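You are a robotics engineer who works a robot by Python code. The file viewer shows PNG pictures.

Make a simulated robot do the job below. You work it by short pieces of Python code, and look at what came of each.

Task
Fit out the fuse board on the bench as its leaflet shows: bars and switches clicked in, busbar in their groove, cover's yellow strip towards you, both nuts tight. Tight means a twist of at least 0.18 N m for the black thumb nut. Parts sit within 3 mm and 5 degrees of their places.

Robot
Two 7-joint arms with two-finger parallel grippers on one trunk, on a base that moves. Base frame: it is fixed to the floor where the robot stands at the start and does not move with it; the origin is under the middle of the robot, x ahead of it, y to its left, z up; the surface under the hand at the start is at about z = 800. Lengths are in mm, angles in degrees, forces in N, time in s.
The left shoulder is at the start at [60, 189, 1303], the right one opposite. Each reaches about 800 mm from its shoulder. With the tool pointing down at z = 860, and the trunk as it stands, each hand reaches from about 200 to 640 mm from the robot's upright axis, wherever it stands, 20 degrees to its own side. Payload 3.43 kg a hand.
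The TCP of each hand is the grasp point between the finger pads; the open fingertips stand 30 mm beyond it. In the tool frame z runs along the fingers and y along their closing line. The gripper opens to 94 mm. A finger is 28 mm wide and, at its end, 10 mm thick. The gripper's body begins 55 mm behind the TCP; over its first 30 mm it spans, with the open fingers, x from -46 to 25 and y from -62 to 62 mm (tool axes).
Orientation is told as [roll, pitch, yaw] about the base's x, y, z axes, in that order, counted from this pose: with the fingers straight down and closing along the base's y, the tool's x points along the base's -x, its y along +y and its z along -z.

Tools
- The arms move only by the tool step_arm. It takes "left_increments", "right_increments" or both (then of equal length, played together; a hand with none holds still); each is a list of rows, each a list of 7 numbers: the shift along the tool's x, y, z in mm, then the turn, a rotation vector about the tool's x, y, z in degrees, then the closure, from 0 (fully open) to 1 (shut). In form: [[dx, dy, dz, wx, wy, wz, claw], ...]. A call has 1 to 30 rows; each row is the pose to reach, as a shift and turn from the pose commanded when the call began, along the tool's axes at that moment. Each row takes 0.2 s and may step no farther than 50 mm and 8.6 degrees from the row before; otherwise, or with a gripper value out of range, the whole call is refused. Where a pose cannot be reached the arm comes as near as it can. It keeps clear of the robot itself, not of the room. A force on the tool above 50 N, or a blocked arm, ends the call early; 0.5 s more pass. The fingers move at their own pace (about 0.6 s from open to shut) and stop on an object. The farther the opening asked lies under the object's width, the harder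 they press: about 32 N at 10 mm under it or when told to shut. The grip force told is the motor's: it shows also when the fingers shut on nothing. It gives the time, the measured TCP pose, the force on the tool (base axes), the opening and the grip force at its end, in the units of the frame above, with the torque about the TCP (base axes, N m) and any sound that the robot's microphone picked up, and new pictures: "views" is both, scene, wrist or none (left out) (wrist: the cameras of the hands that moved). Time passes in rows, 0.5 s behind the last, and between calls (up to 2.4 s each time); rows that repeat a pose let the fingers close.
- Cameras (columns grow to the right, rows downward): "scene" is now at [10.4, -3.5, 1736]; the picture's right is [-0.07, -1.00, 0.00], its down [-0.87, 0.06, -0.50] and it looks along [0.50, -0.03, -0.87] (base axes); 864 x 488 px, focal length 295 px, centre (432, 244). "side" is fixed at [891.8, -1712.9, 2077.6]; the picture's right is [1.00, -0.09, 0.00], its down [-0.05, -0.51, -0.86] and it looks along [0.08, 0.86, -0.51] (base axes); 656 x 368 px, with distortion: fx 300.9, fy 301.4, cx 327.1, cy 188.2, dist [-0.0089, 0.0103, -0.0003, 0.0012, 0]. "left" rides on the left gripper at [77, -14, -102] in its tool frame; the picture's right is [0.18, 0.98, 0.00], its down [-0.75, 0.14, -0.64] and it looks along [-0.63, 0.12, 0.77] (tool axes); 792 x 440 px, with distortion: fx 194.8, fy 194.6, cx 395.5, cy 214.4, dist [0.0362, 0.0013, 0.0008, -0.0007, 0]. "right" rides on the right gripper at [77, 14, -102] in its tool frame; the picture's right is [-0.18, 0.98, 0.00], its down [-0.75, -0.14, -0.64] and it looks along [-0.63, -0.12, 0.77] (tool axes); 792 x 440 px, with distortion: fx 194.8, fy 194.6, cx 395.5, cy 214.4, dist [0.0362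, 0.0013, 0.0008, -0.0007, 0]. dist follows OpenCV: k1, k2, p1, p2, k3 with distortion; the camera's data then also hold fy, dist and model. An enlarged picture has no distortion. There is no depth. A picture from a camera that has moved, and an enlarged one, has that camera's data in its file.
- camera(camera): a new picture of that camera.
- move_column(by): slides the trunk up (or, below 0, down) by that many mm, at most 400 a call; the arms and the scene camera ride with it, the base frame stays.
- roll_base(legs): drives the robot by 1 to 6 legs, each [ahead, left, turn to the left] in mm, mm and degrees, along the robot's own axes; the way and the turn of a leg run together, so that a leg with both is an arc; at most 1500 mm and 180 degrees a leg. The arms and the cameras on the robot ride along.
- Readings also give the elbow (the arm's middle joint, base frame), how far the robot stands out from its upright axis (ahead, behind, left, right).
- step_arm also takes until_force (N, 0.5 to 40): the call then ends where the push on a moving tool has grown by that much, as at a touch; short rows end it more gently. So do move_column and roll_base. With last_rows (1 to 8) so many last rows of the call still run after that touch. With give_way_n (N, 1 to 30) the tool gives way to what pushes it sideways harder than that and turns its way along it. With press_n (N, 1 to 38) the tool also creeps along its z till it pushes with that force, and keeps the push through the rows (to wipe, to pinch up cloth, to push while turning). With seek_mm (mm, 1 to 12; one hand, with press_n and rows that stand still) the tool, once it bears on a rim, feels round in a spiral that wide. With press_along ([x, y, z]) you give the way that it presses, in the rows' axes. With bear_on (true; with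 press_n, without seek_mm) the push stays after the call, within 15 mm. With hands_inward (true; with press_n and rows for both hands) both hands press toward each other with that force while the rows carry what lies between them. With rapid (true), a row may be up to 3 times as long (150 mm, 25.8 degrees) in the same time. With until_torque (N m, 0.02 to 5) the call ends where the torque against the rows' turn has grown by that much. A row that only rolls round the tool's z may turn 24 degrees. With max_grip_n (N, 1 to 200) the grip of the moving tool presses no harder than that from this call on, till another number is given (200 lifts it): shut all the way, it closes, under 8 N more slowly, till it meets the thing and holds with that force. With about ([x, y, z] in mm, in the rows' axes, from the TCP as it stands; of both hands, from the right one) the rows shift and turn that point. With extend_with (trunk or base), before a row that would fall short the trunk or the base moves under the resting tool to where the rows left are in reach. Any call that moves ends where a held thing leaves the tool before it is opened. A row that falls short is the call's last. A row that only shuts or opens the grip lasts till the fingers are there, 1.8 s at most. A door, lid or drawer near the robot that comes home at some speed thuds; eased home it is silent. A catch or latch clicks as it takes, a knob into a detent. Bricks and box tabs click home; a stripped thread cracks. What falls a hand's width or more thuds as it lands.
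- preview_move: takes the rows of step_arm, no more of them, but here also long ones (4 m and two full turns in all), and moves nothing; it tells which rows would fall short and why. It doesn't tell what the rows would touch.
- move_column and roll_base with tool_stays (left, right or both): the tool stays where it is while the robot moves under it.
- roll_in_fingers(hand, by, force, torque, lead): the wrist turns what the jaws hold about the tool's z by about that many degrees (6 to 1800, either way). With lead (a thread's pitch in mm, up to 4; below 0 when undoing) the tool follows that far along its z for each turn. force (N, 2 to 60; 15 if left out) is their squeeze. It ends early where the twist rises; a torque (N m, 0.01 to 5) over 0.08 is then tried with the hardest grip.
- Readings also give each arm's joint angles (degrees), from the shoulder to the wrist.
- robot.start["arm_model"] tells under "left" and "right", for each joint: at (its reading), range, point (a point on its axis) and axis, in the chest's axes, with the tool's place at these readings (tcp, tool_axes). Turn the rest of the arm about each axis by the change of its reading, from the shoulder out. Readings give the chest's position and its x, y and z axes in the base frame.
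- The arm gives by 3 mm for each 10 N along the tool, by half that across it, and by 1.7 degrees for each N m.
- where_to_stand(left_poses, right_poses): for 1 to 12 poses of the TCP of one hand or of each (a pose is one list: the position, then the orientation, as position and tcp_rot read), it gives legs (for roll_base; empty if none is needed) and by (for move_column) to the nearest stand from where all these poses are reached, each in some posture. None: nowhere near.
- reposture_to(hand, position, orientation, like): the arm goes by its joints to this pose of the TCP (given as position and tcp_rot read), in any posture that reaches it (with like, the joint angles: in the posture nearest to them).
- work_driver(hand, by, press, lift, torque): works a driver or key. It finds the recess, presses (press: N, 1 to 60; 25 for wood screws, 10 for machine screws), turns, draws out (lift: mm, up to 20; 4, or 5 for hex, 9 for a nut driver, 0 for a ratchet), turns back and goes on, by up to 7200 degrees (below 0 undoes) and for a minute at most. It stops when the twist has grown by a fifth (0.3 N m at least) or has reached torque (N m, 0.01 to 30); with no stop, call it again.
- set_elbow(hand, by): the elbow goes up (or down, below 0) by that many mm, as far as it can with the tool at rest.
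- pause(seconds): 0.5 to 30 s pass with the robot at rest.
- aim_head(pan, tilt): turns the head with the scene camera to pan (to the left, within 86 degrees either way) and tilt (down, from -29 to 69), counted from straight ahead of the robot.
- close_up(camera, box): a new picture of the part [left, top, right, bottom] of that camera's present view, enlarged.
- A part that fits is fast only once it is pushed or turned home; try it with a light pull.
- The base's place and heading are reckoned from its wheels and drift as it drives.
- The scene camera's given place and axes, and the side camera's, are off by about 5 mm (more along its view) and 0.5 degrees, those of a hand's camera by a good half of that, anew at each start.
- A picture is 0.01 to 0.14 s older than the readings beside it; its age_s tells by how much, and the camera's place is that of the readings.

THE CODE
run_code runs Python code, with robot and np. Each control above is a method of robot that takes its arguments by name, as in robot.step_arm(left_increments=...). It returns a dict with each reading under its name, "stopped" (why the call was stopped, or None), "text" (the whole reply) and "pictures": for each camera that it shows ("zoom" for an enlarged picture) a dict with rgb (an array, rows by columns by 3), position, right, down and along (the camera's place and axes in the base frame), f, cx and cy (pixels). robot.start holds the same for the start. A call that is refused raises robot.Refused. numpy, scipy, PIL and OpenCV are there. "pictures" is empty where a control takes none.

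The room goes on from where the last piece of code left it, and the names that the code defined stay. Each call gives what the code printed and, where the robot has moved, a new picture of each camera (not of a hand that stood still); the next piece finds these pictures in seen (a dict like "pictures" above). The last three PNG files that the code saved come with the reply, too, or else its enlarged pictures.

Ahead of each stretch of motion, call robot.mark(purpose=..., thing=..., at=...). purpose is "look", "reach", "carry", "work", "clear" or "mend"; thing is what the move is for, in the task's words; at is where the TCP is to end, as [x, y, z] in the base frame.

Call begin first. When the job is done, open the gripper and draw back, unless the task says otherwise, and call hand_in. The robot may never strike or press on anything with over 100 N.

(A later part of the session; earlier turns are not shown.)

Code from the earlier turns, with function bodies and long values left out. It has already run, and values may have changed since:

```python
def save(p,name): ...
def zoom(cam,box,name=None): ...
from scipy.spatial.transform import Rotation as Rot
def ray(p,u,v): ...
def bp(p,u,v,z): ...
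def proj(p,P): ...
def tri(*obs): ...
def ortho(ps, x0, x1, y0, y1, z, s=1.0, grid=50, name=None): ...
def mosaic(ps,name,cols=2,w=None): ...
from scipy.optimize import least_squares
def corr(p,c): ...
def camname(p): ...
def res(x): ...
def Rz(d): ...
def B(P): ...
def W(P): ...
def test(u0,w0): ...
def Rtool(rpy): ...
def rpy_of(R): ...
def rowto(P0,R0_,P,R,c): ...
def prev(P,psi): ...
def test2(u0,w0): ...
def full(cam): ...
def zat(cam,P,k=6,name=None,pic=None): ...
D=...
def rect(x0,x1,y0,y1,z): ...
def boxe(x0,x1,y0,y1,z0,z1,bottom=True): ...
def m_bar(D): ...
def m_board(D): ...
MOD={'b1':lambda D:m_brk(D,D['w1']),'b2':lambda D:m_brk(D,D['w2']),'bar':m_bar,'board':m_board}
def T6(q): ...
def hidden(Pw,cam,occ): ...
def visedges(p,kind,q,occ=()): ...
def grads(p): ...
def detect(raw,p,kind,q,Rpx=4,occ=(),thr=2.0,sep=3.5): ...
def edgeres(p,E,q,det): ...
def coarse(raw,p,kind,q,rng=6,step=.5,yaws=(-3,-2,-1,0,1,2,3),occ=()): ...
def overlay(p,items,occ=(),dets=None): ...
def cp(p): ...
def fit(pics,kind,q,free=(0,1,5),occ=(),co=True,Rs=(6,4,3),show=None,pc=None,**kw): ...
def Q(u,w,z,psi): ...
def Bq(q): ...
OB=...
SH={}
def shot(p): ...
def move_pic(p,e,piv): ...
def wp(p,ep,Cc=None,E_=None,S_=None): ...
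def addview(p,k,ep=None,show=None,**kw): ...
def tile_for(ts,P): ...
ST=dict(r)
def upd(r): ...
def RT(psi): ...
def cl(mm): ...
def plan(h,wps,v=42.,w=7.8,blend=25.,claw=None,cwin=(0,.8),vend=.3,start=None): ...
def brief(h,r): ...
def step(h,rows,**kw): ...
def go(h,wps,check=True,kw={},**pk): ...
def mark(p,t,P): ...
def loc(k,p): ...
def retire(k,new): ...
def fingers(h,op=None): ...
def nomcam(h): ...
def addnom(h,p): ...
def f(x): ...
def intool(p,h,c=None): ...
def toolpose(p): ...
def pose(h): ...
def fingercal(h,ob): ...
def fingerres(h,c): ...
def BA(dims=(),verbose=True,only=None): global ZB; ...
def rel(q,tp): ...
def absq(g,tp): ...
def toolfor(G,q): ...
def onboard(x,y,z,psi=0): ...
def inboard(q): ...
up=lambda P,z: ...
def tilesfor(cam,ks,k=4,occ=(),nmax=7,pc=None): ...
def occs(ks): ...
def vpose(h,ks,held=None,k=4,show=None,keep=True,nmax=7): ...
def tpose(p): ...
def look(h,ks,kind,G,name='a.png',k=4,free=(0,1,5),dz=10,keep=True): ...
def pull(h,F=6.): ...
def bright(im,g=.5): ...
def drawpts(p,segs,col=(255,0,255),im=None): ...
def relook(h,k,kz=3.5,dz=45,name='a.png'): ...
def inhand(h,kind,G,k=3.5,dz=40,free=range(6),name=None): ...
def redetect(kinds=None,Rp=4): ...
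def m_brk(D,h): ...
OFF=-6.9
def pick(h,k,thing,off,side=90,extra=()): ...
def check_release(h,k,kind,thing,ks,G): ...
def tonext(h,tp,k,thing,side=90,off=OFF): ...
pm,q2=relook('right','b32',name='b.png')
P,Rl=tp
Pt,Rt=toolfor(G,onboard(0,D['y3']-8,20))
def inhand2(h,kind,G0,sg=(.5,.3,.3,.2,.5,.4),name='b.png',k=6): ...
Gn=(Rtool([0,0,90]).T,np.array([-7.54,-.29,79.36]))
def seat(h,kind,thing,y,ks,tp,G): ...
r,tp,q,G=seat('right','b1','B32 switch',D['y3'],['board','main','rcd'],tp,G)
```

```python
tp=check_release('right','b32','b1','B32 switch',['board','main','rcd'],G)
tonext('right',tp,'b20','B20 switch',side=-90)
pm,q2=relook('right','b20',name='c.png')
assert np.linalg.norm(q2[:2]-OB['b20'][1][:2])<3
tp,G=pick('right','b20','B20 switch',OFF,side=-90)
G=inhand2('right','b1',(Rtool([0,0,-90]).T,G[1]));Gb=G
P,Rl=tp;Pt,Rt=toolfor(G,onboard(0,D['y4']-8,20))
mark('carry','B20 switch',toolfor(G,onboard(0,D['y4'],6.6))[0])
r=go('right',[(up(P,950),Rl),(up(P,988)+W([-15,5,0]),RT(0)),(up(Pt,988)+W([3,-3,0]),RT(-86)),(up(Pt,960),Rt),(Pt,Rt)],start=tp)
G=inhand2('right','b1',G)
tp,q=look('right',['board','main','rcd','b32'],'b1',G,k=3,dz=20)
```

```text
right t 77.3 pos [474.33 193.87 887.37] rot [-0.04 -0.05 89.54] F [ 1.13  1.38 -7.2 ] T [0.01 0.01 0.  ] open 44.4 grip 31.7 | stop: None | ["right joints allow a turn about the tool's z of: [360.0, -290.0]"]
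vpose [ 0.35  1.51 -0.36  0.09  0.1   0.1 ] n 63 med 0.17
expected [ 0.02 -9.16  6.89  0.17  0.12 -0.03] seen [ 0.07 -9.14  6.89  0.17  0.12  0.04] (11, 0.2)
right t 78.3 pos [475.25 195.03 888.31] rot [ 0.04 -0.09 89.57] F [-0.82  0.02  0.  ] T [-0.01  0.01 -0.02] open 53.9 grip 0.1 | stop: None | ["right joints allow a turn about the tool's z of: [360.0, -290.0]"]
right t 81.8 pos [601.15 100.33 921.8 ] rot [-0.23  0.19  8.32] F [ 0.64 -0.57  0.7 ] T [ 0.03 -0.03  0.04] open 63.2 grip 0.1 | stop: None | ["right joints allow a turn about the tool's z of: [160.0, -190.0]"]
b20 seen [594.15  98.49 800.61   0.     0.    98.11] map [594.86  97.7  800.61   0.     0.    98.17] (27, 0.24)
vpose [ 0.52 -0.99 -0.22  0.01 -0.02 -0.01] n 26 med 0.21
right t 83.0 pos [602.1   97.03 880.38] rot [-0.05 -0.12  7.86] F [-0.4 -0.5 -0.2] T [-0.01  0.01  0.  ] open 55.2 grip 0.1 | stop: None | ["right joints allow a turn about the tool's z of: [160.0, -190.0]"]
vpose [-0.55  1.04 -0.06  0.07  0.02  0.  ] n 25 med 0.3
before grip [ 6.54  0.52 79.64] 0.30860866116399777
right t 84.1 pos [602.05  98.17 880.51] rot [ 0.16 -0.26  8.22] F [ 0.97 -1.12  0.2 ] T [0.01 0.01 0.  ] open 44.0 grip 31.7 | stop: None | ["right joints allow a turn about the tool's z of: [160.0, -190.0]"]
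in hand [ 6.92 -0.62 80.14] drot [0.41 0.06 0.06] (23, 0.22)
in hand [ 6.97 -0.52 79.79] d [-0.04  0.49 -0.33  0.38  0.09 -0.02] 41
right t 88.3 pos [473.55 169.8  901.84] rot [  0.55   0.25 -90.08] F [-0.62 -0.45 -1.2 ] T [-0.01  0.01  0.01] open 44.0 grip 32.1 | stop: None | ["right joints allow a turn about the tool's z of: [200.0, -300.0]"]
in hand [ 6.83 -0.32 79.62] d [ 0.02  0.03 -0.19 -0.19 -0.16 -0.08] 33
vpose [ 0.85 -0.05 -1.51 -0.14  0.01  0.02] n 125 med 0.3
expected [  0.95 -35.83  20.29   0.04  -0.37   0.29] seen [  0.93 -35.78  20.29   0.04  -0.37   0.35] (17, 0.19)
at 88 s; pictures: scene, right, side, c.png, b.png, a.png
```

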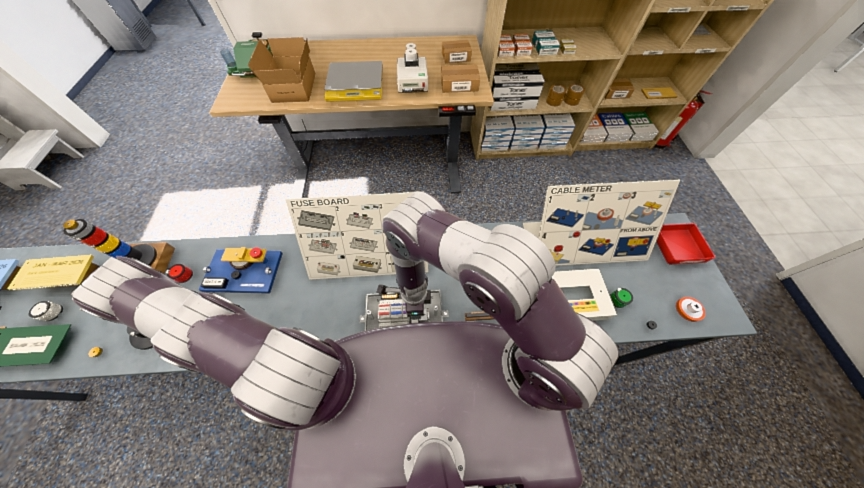

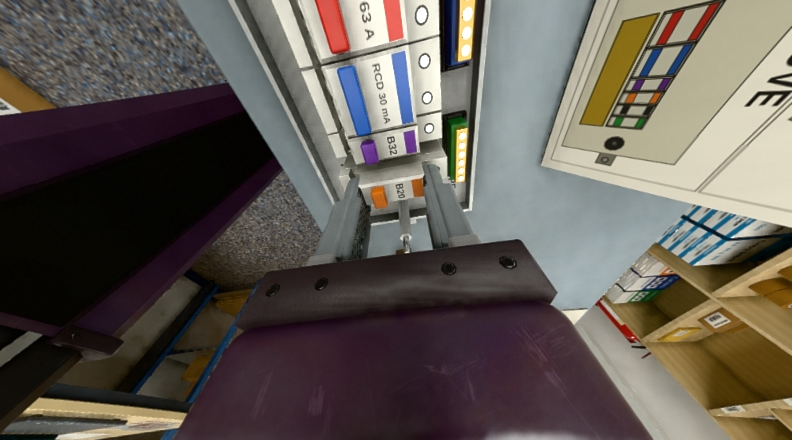

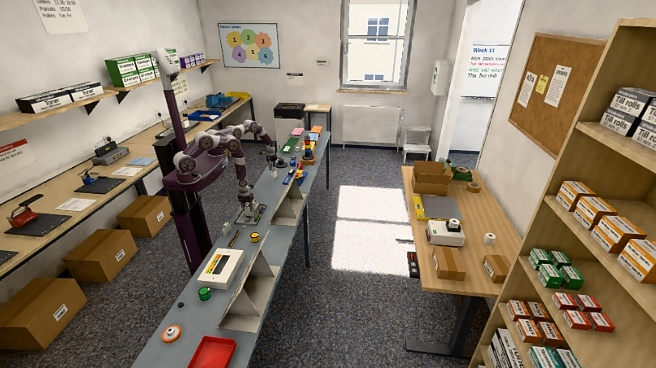

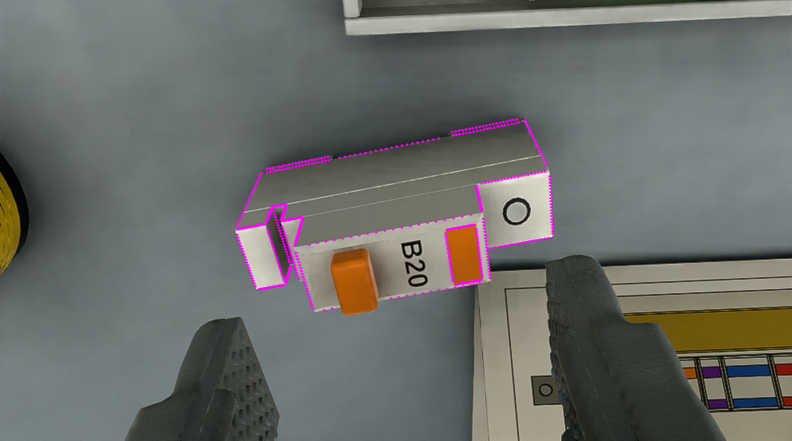

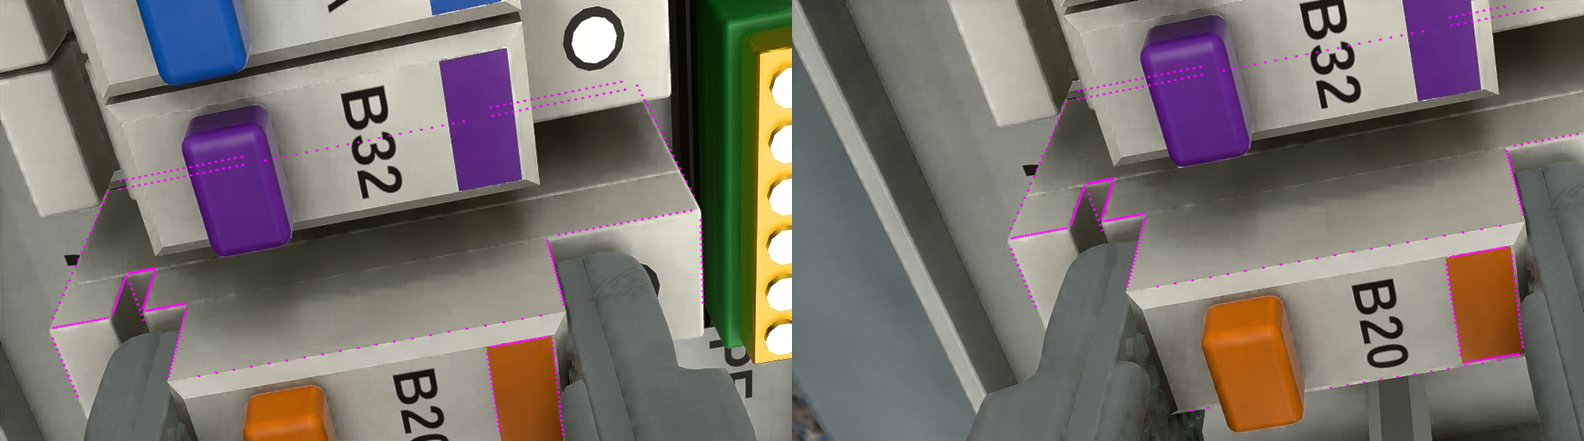

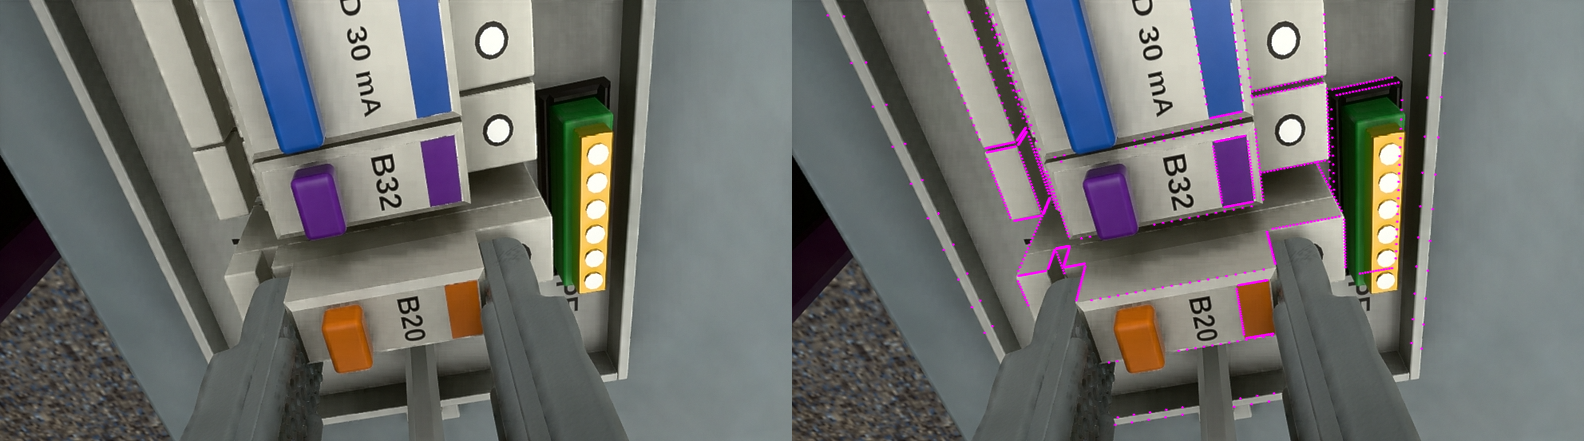

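```python
tp=vpose('right',['board','main','rcd','b32'],('b1',G),keep=False)
r,tp,q,G=seat('right','b1','B20 switch',D['y4'],['board','main','rcd','b32'],tp,G)
```

```text
vpose [ 0.86 -0.05 -1.52 -0.14  0.02  0.03] n 120 med 0.39
right t 89.5 pos [473.8  177.52 891.12] rot [  0.55   0.11 -90.48] F [-0.04  0.2  -1.3 ] T [ 0.02  0.03 -0.01] open 44.0 grip 32.0 | stop: None | ["right joints allow a turn about the tool's z of: [200.0, -360.0]"]
vpose [-0.2   0.51  0.62 -0.21  0.18  0.05] n 131 med 0.44
expected [ -0.35 -28.34  11.87  -0.21  -0.23  -0.08] seen [ -0.37 -28.28  11.87  -0.21  -0.23  -0.12] (17, 0.25)
right t 91.3 pos [474.36 177.33 887.24] rot [  0.12  -0.05 -90.48] F [-1.   -0.12 -0.2 ] T [-0.13 -0.14  0.01] open 44.0 grip 32.5 | stop: stopped in row 7 (right hand): the force on the tool changed by as much as was asked; the commanded pose now lies on the row's line, as far along as the tool got | ["right joints allow a turn about the tool's z of: [200.0, -360.0]", 'heard: snap', "stopped in row 7 (right hand): the force on the tool changed by as much as was asked; the commanded pose now lies on the row's line, as far along as the tool got"]
vpose [ 0.01  0.76 -0.38 -0.15  0.05  0.05] n 131 med 0.44
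expected [  0.12 -28.2    6.83  -0.28   0.09  -0.08] seen [  0.11 -28.19   6.83  -0.28   0.09  -0.09] (10, 0.19)
at 91 s; pictures: scene, right, side, b.png, a.png
```

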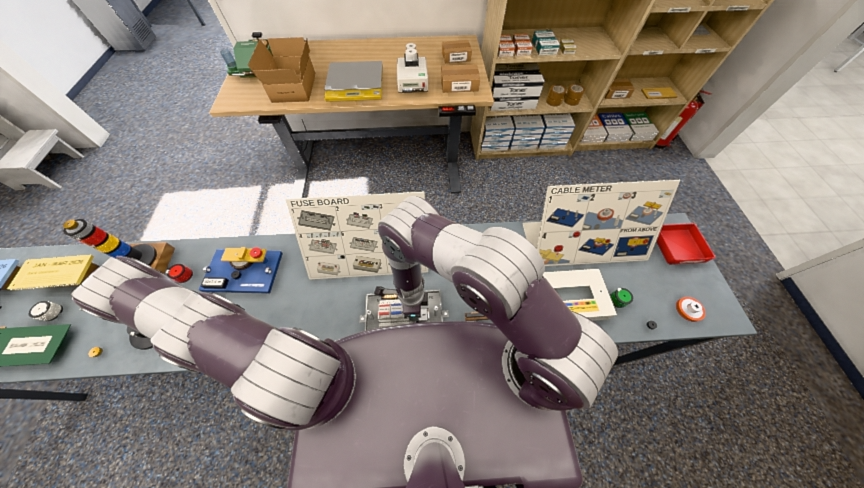

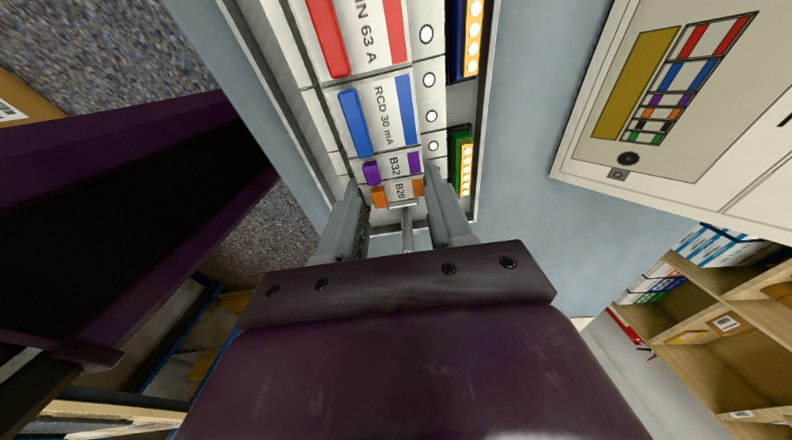

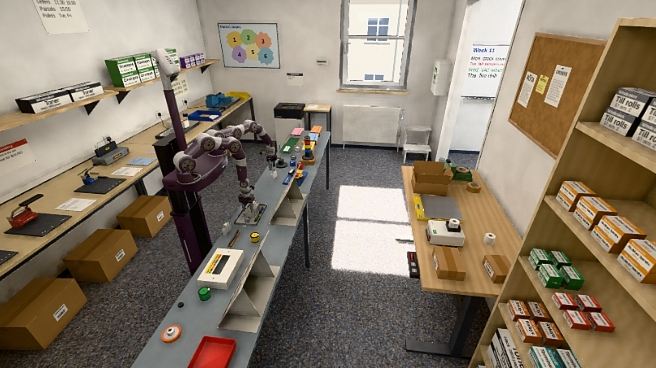

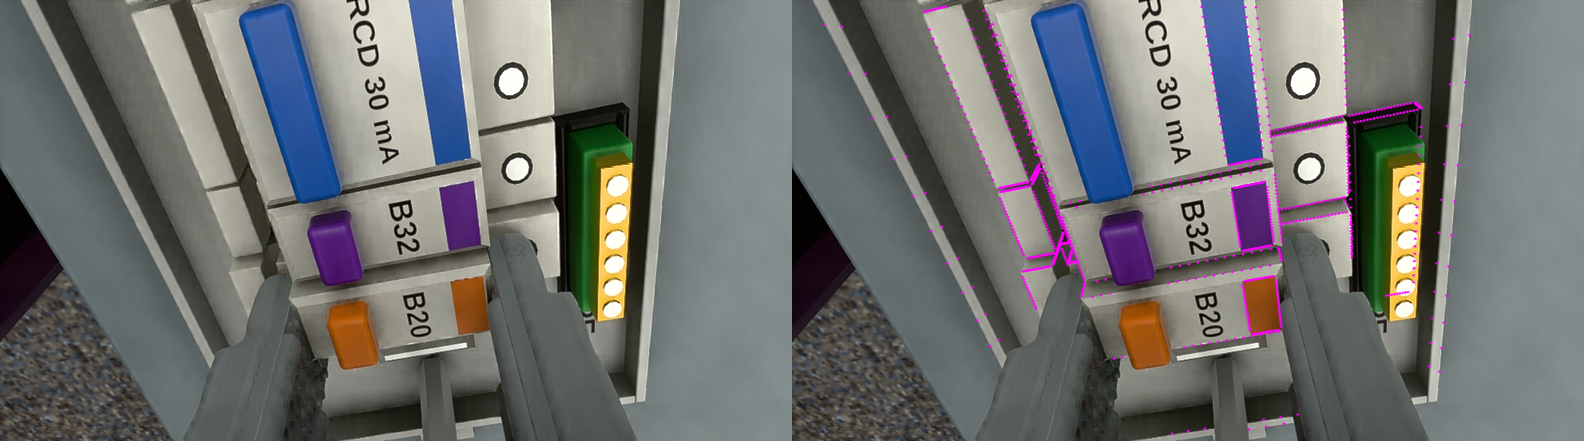

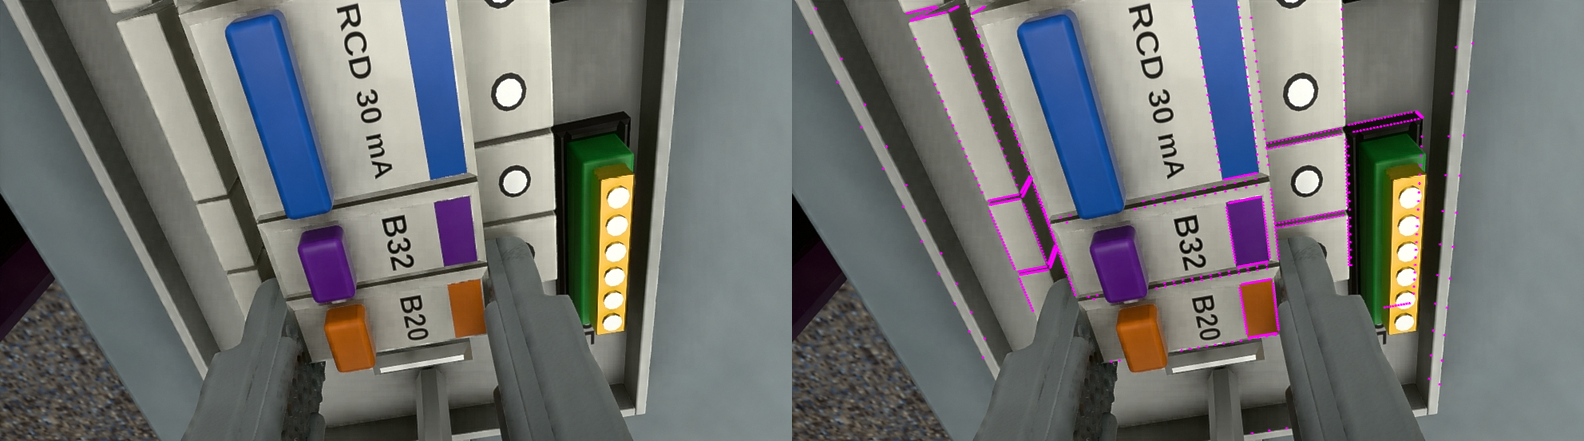

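```python
row_=['board','main','rcd','b32']
tp=check_release('right','b20','b1','B20 switch',row_,G);row_.append('b20')
Pm=W([475,-60,955]);mark('clear','B20 switch',Pm)
go('right',[(up(tp[0],938),tp[1]),(up(tp[0]*.88+Pm*.12,958),None),(Pm,RT(-3))],start=tp,claw=cl(62),cwin=(.3,.8))
pm,q2=relook('left','b16',name='c.png')
assert np.linalg.norm(q2[:2]-OB['b16'][1][:2])<3
tp,G=pick('left','b16','B16 switch',OFF)
G=inhand2('left','b1',(Rtool([0,0,90]).T,np.array([G[1][0],-.1,G[1][2]])));Gb=G
P,Rl=tp;Pt,Rt=toolfor(G,onboard(0,D['y5']-8,20))
mark('carry','B16 switch',toolfor(G,onboard(0,D['y5'],6.6))[0])
r=go('left',[(up(P,935),Rl),(up(P*.85+Pt*.15,990),RT(0)),(up(Pt,990)+W([0,-3,0]),Rt),(Pt,Rt)],start=tp)
G=inhand2('left','b1',G)
tp,q=look('left',row_,'b1',G,k=3,dz=20)
```

```text
right t 92.0 pos [474.41 177.33 887.26] rot [  0.1   -0.06 -90.48] F [-3.58  0.43 -7.8 ] T [ 0.03 -0.23  0.03] open 44.0 grip 31.5 | stop: None | ["right joints allow a turn about the tool's z of: [200.0, -360.0]"]
vpose [-0.    0.78 -0.39 -0.16  0.05  0.05] n 133 med 0.45
expected [  0.13 -28.21   6.85  -0.3    0.11  -0.07] seen [  0.11 -28.19   6.85  -0.3    0.11  -0.1 ] (10, 0.2)
right t 92.7 pos [474.8  179.13 887.53] rot [  0.13   0.47 -90.56] F [0.36 0.69 0.1 ] T [-0.03  0.   -0.01] open 54.4 grip 0.1 | stop: None | ["right joints allow a turn about the tool's z of: [200.0, -360.0]"]
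right t 96.4 pos [475.7  -61.47 954.06] rot [ 0.35  0.11 -2.74] F [-0.26  0.25 -1.  ] T [ 0.02 -0.02 -0.01] open 63.2 grip 0.0 | stop: None | ["right joints allow a turn about the tool's z of: [330.0, -330.0]"]
b16 seen [484.22 778.8  800.61   0.     0.   -98.99] map [483.71 779.91 800.61   0.     0.   -98.88] (30, 0.21)
vpose [-0.12  1.05 -0.3   0.02  0.01  0.04] n 30 med 0.16
left t 97.8 pos [476.42 780.26 878.87] rot [-0.09  0.16 -8.73] F [-0.86  0.63 -0.2 ] T [-0.02  0.05  0.03] open 55.4 grip 0.1 | stop: None | ["left joints allow a turn about the tool's z of: [100.0, -240.0]"]
vpose [ 0.19  0.26  1.7   0.02 -0.01  0.06] n 19 med 0.19
before grip [-7.4   0.42 79.95] -0.19908384594145367
left t 98.6 pos [476.56 779.86 879.84] rot [-0.08 -0.12 -9.15] F [-0.28 -0.58  0.1 ] T [0.04 0.02 0.02] open 44.1 grip 31.8 | stop: None | ["left joints allow a turn about the tool's z of: [100.0, -240.0]"]
in hand [-8.04 -0.02 81.5 ] drot [ 0.12  0.21 -0.14] (12, 0.1)
in hand [-7.93  0.19 81.24] d [ 0.03  0.15 -0.27 -0.11  0.08 -0.2 ] 24
left t 103.9 pos [472.16 148.4  901.84] rot [-0.41  0.04 89.2 ] F [ 0.17  0.14 -1.2 ] T [ 0.01 -0.02  0.  ] open 44.1 grip 31.8 | stop: None | ["left joints allow a turn about the tool's z of: [290.0, -40.0]"]
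in hand [-7.64  0.18 80.37] d [ 0.45  0.03 -0.85  0.03 -0.15  0.08] 24
vpose [ 1.08 -0.3   0.43  0.    0.06  0.06] n 37 med 0.34
expected [ -0.39 -56.65  21.28   0.02  -0.27  -0.36] seen [ -0.31 -56.65  21.28   0.02  -0.27  -0.48] (10, 0.17)
at 104 s; pictures: scene, right, left, side, c.png, b.png, a.png
```

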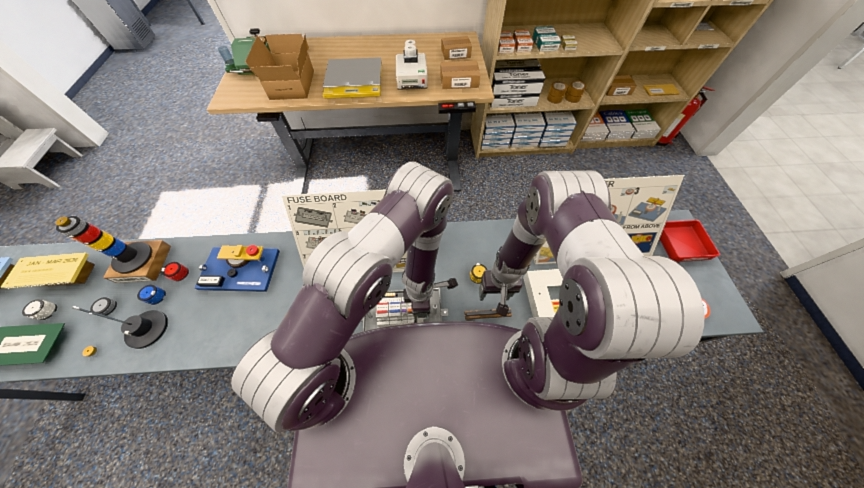

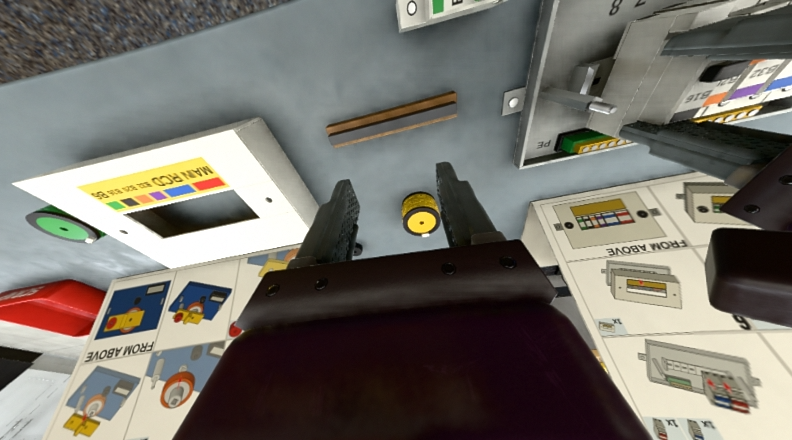

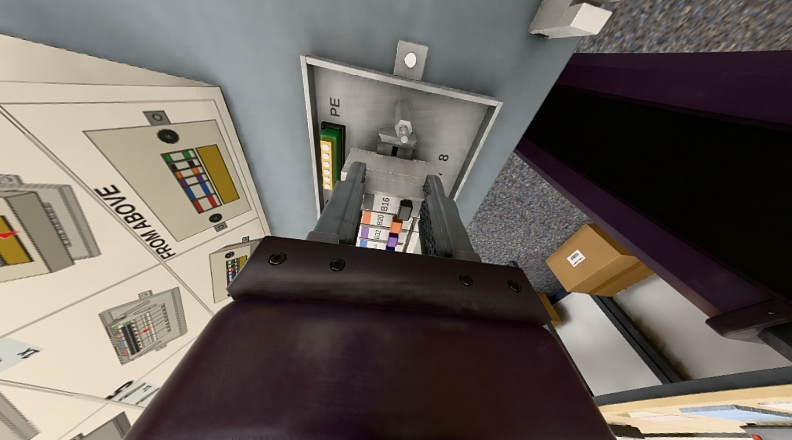

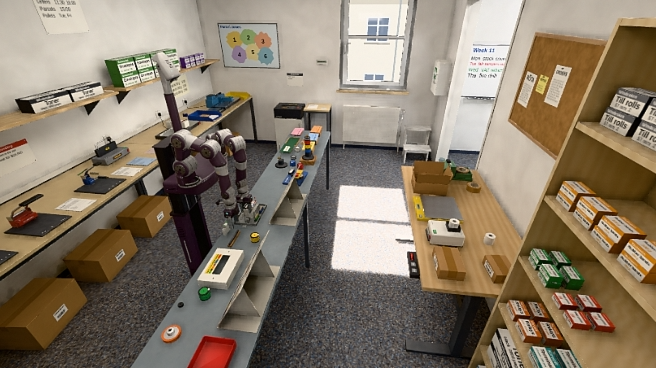

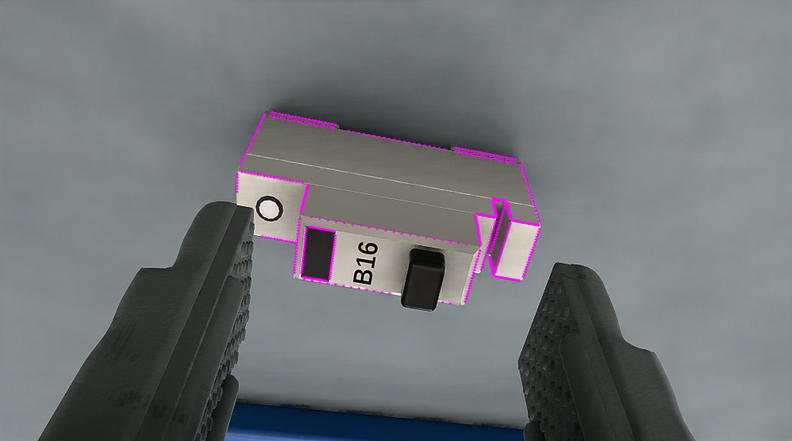

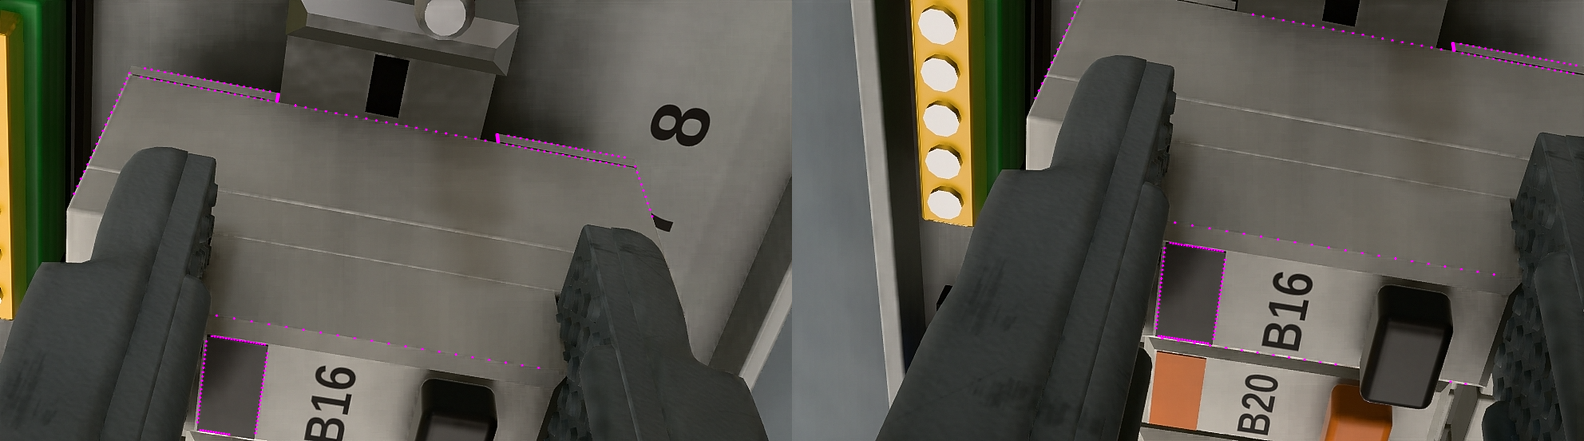

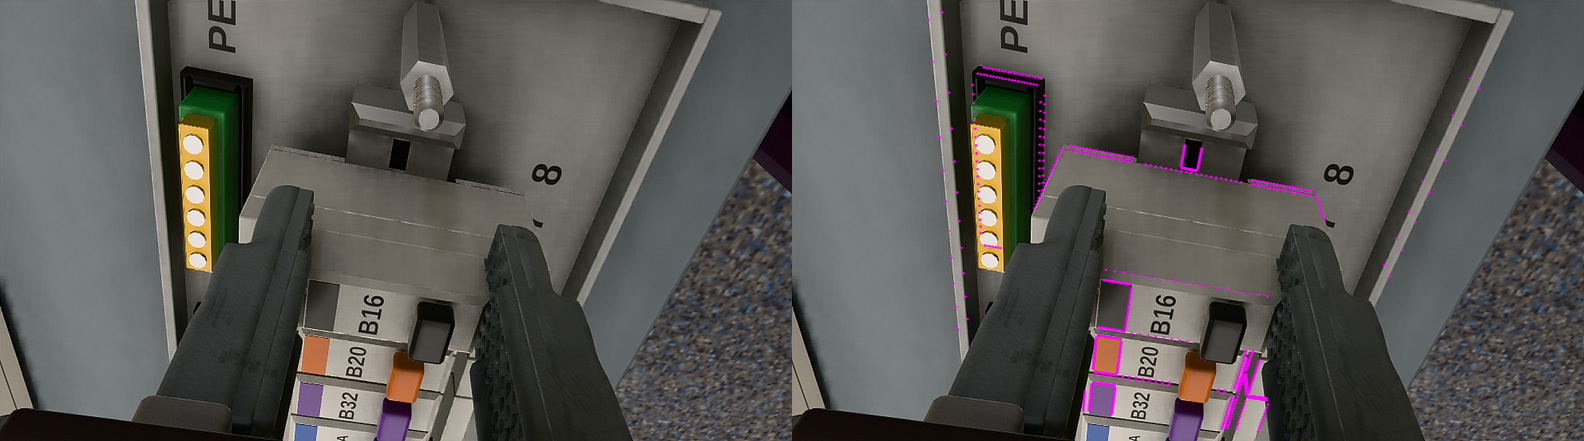

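```python
G=inhand2('left','b1',(Rtool([0,0,90]).T,np.array([-7.3,.1,80.])))
tp=vpose('left',row_,('b1',G),keep=False)
r,tp,q,G=seat('left','b1','B16 switch',D['y5'],row_,tp,G)
```

```text
in hand [-7.5   0.22 80.  ] d [-0.02  0.01  0.03 -0.09 -0.18 -0.13] 25
vpose [ 1.12 -0.29  0.42 -0.    0.07  0.07] n 37 med 0.34
left t 104.9 pos [472.05 159.45 891.62] rot [-0.31 -0.14 89.85] F [ 0.04 -0.2  -1.6 ] T [-0.04  0.02  0.  ] open 44.1 grip 32.4 | stop: None | ["left joints allow a turn about the tool's z of: [290.0, -40.0]"]
vpose [ 1.94 -0.73  0.77 -0.01  0.17  0.02] n 43 med 0.23
expected [ -0.14 -45.81  11.75   0.27  -0.06   0.26] seen [ -0.02 -45.84  11.75   0.27  -0.06   0.22] (12, 0.13)
left t 106.7 pos [473.01 159.   887.51] rot [-0.23  0.17 89.33] F [ 0.27  2.01 -2.4 ] T [ 0.09  0.05 -0.03] open 44.1 grip 32.1 | stop: stopped in row 6 (left hand): the force on the tool changed by as much as was asked; the commanded pose now lies on the row's line, as far along as the tool got | ["left joints allow a turn about the tool's z of: [290.0, -40.0]", 'heard: snap', "stopped in row 6 (left hand): the force on the tool changed by as much as was asked; the commanded pose now lies on the row's line, as far along as the tool got"]
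vpose [ 1.52 -0.57  0.    0.02  0.26  0.02] n 46 med 0.25
expected [  0.02 -46.61   6.87  -0.04   0.13  -0.26] seen [  0.12 -46.56   6.87  -0.04   0.13  -0.24] (11, 0.18)
at 107 s; pictures: scene, left, side, b.png, a.png
```

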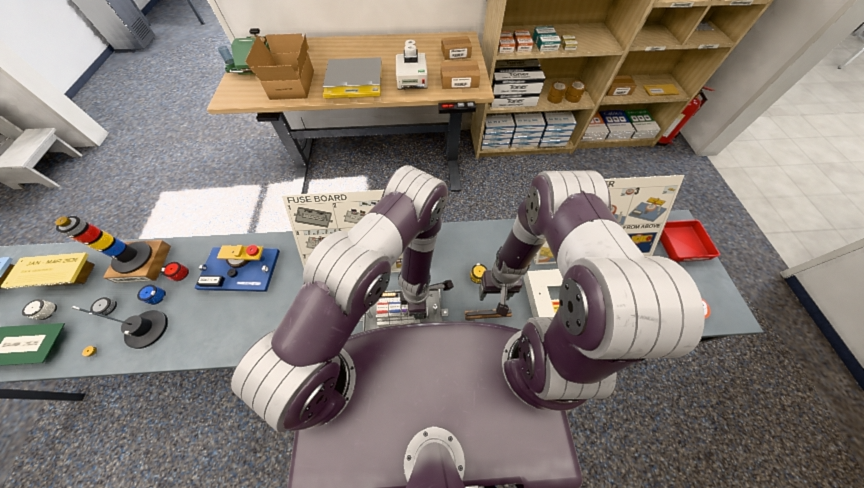

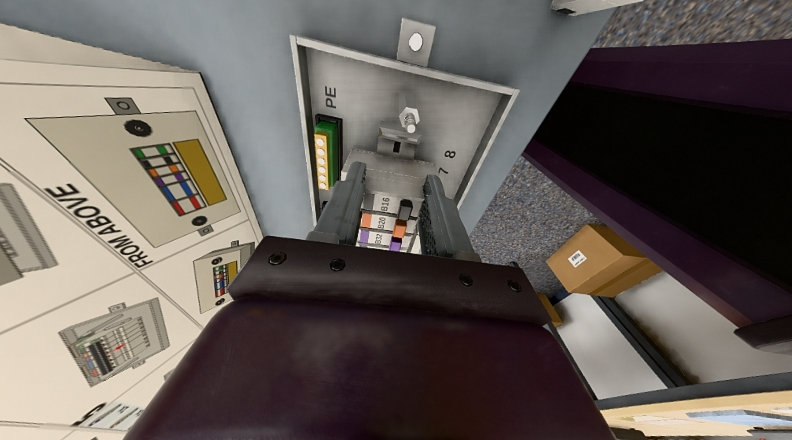

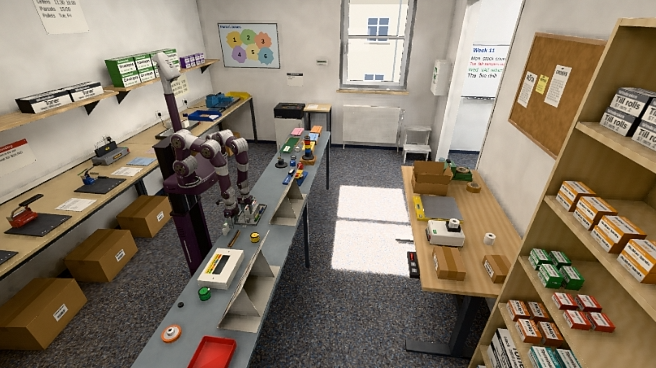

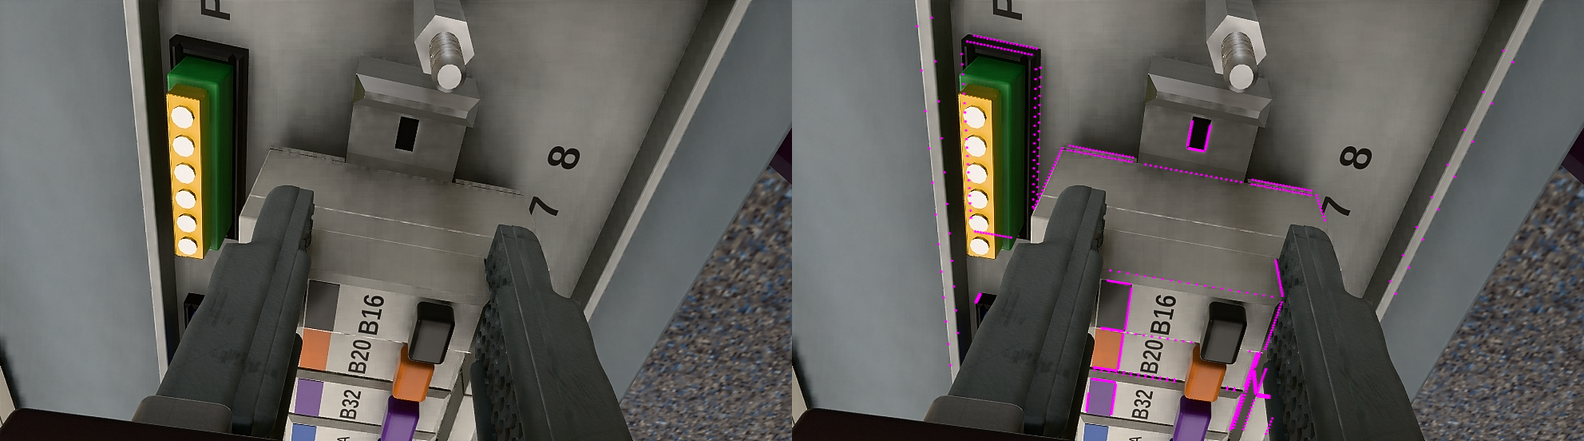

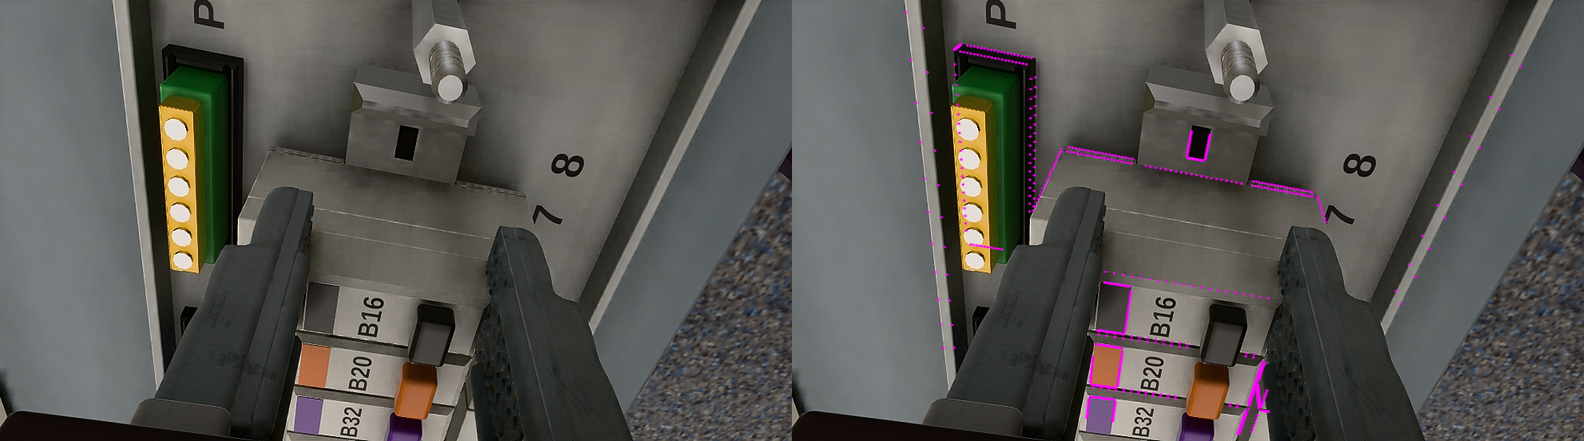

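```python
ST1={'stud_l':zat('left',loc('board',[0,-90,50]),6)}
tp=check_release('left','b16','b1','B16 switch',row_,G);row_.append('b16')
Pm=W([520,590,1000]);mark('clear','B16 switch',Pm)
go('left',[(up(tp[0],938),tp[1]),(up(tp[0]*.92+Pm*.08,962),None),(Pm,RT(0))],start=tp,claw=0,cwin=(.3,.8))
tp=vpose('right',row_+['b6']);print(B(tp[0]))
ST1.update(stud_r=zat('right',loc('board',[0,-90,45]),6),cov1=zat('right',W([510,-270,850]),4),cov2=zat('right',W([510,-400,850]),4),bus=zat('right',W([459,-62,815]),5))
mosaic([ST1[k] for k in ('stud_l','stud_r','cov1','cov2','bus')],'a.png')
def prev2(du,dw):
    for k,(P,psi) in {'b6':([375,6,880],-3),'b6P':([474,140,887],90),'bus':([459,-135,845],90),'busP':([444,115,886],90),'cover':([562,-337,880],90),'coverP':([526,212,905],90),'nutA':([667,-188,835],0),'nutB':([393,-595,835],0),'studL':([474,316,905],0)}.items():
        q_=W(np.array(P)-[du,dw,0]);rows=[rowto(*tp,q_+[0,0,dz],RT(psi),.3) for dz in (105,0)]
        t=robot.preview_move(right_increments=rows)['text']
        if 'every' not in t: print(k,t)
for d in [(-45,-50),(-60,-50),(-75,-50)]:
    print(d);prev2(*d)
```

```text
left t 107.3 pos [473.01 158.99 887.5 ] rot [-0.23  0.18 89.33] F [ 0.48  1.95 -7.4 ] T [ 0.1   0.05 -0.01] open 44.1 grip 32.3 | stop: None | ["left joints allow a turn about the tool's z of: [290.0, -40.0]"]
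vpose [ 1.51 -0.55 -0.01  0.02  0.26  0.01] n 46 med 0.24
expected [  0.03 -46.6    6.86  -0.04   0.12  -0.27] seen [  0.12 -46.57   6.86  -0.04   0.12  -0.22] (10, 0.18)
left t 108.3 pos [473.63 159.31 886.03] rot [-0.08  0.11 89.25] F [-0.62  0.48  0.6 ] T [-0.01 -0.    0.03] open 54.1 grip 0.0 | stop: None | ["left joints allow a turn about the tool's z of: [290.0, -40.0]"]
left t 112.9 pos [518.11 589.91 998.88] rot [ 0.03 -0.13  0.03] F [-0.45 -0.72 -0.4 ] T [ 0.01 -0.01  0.02] open 93.9 grip 0.1 | stop: None | ["left joints allow a turn about the tool's z of: [130.0, -220.0]"]
vpose [-0.98  0.74  0.62  0.02  0.01  0.03] n 220 med 0.3
[476.48 -61.84 953.17]
(-45, -50)
(-60, -50)
nutB right hand would fall short: row 2 (row 2: joint 6 at its end (1 is at the shoulder); short by 12.0 mm and 0.0 degrees; the last pose is in reach with the trunk moved by -150.0 mm; with extend_with the robot looks for a place from which the rows are in reach)
(-75, -50)
nutB right hand would fall short: row 2 (row 2: joint 6 at its end (1 is at the shoulder); short by 24.0 mm and 0.0 degrees; the last pose is in reach with the trunk moved by -50.0 mm; with extend_with the robot looks for a place from which the rows are in reach)
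at 113 s; pictures: scene, left, side, a.png
```

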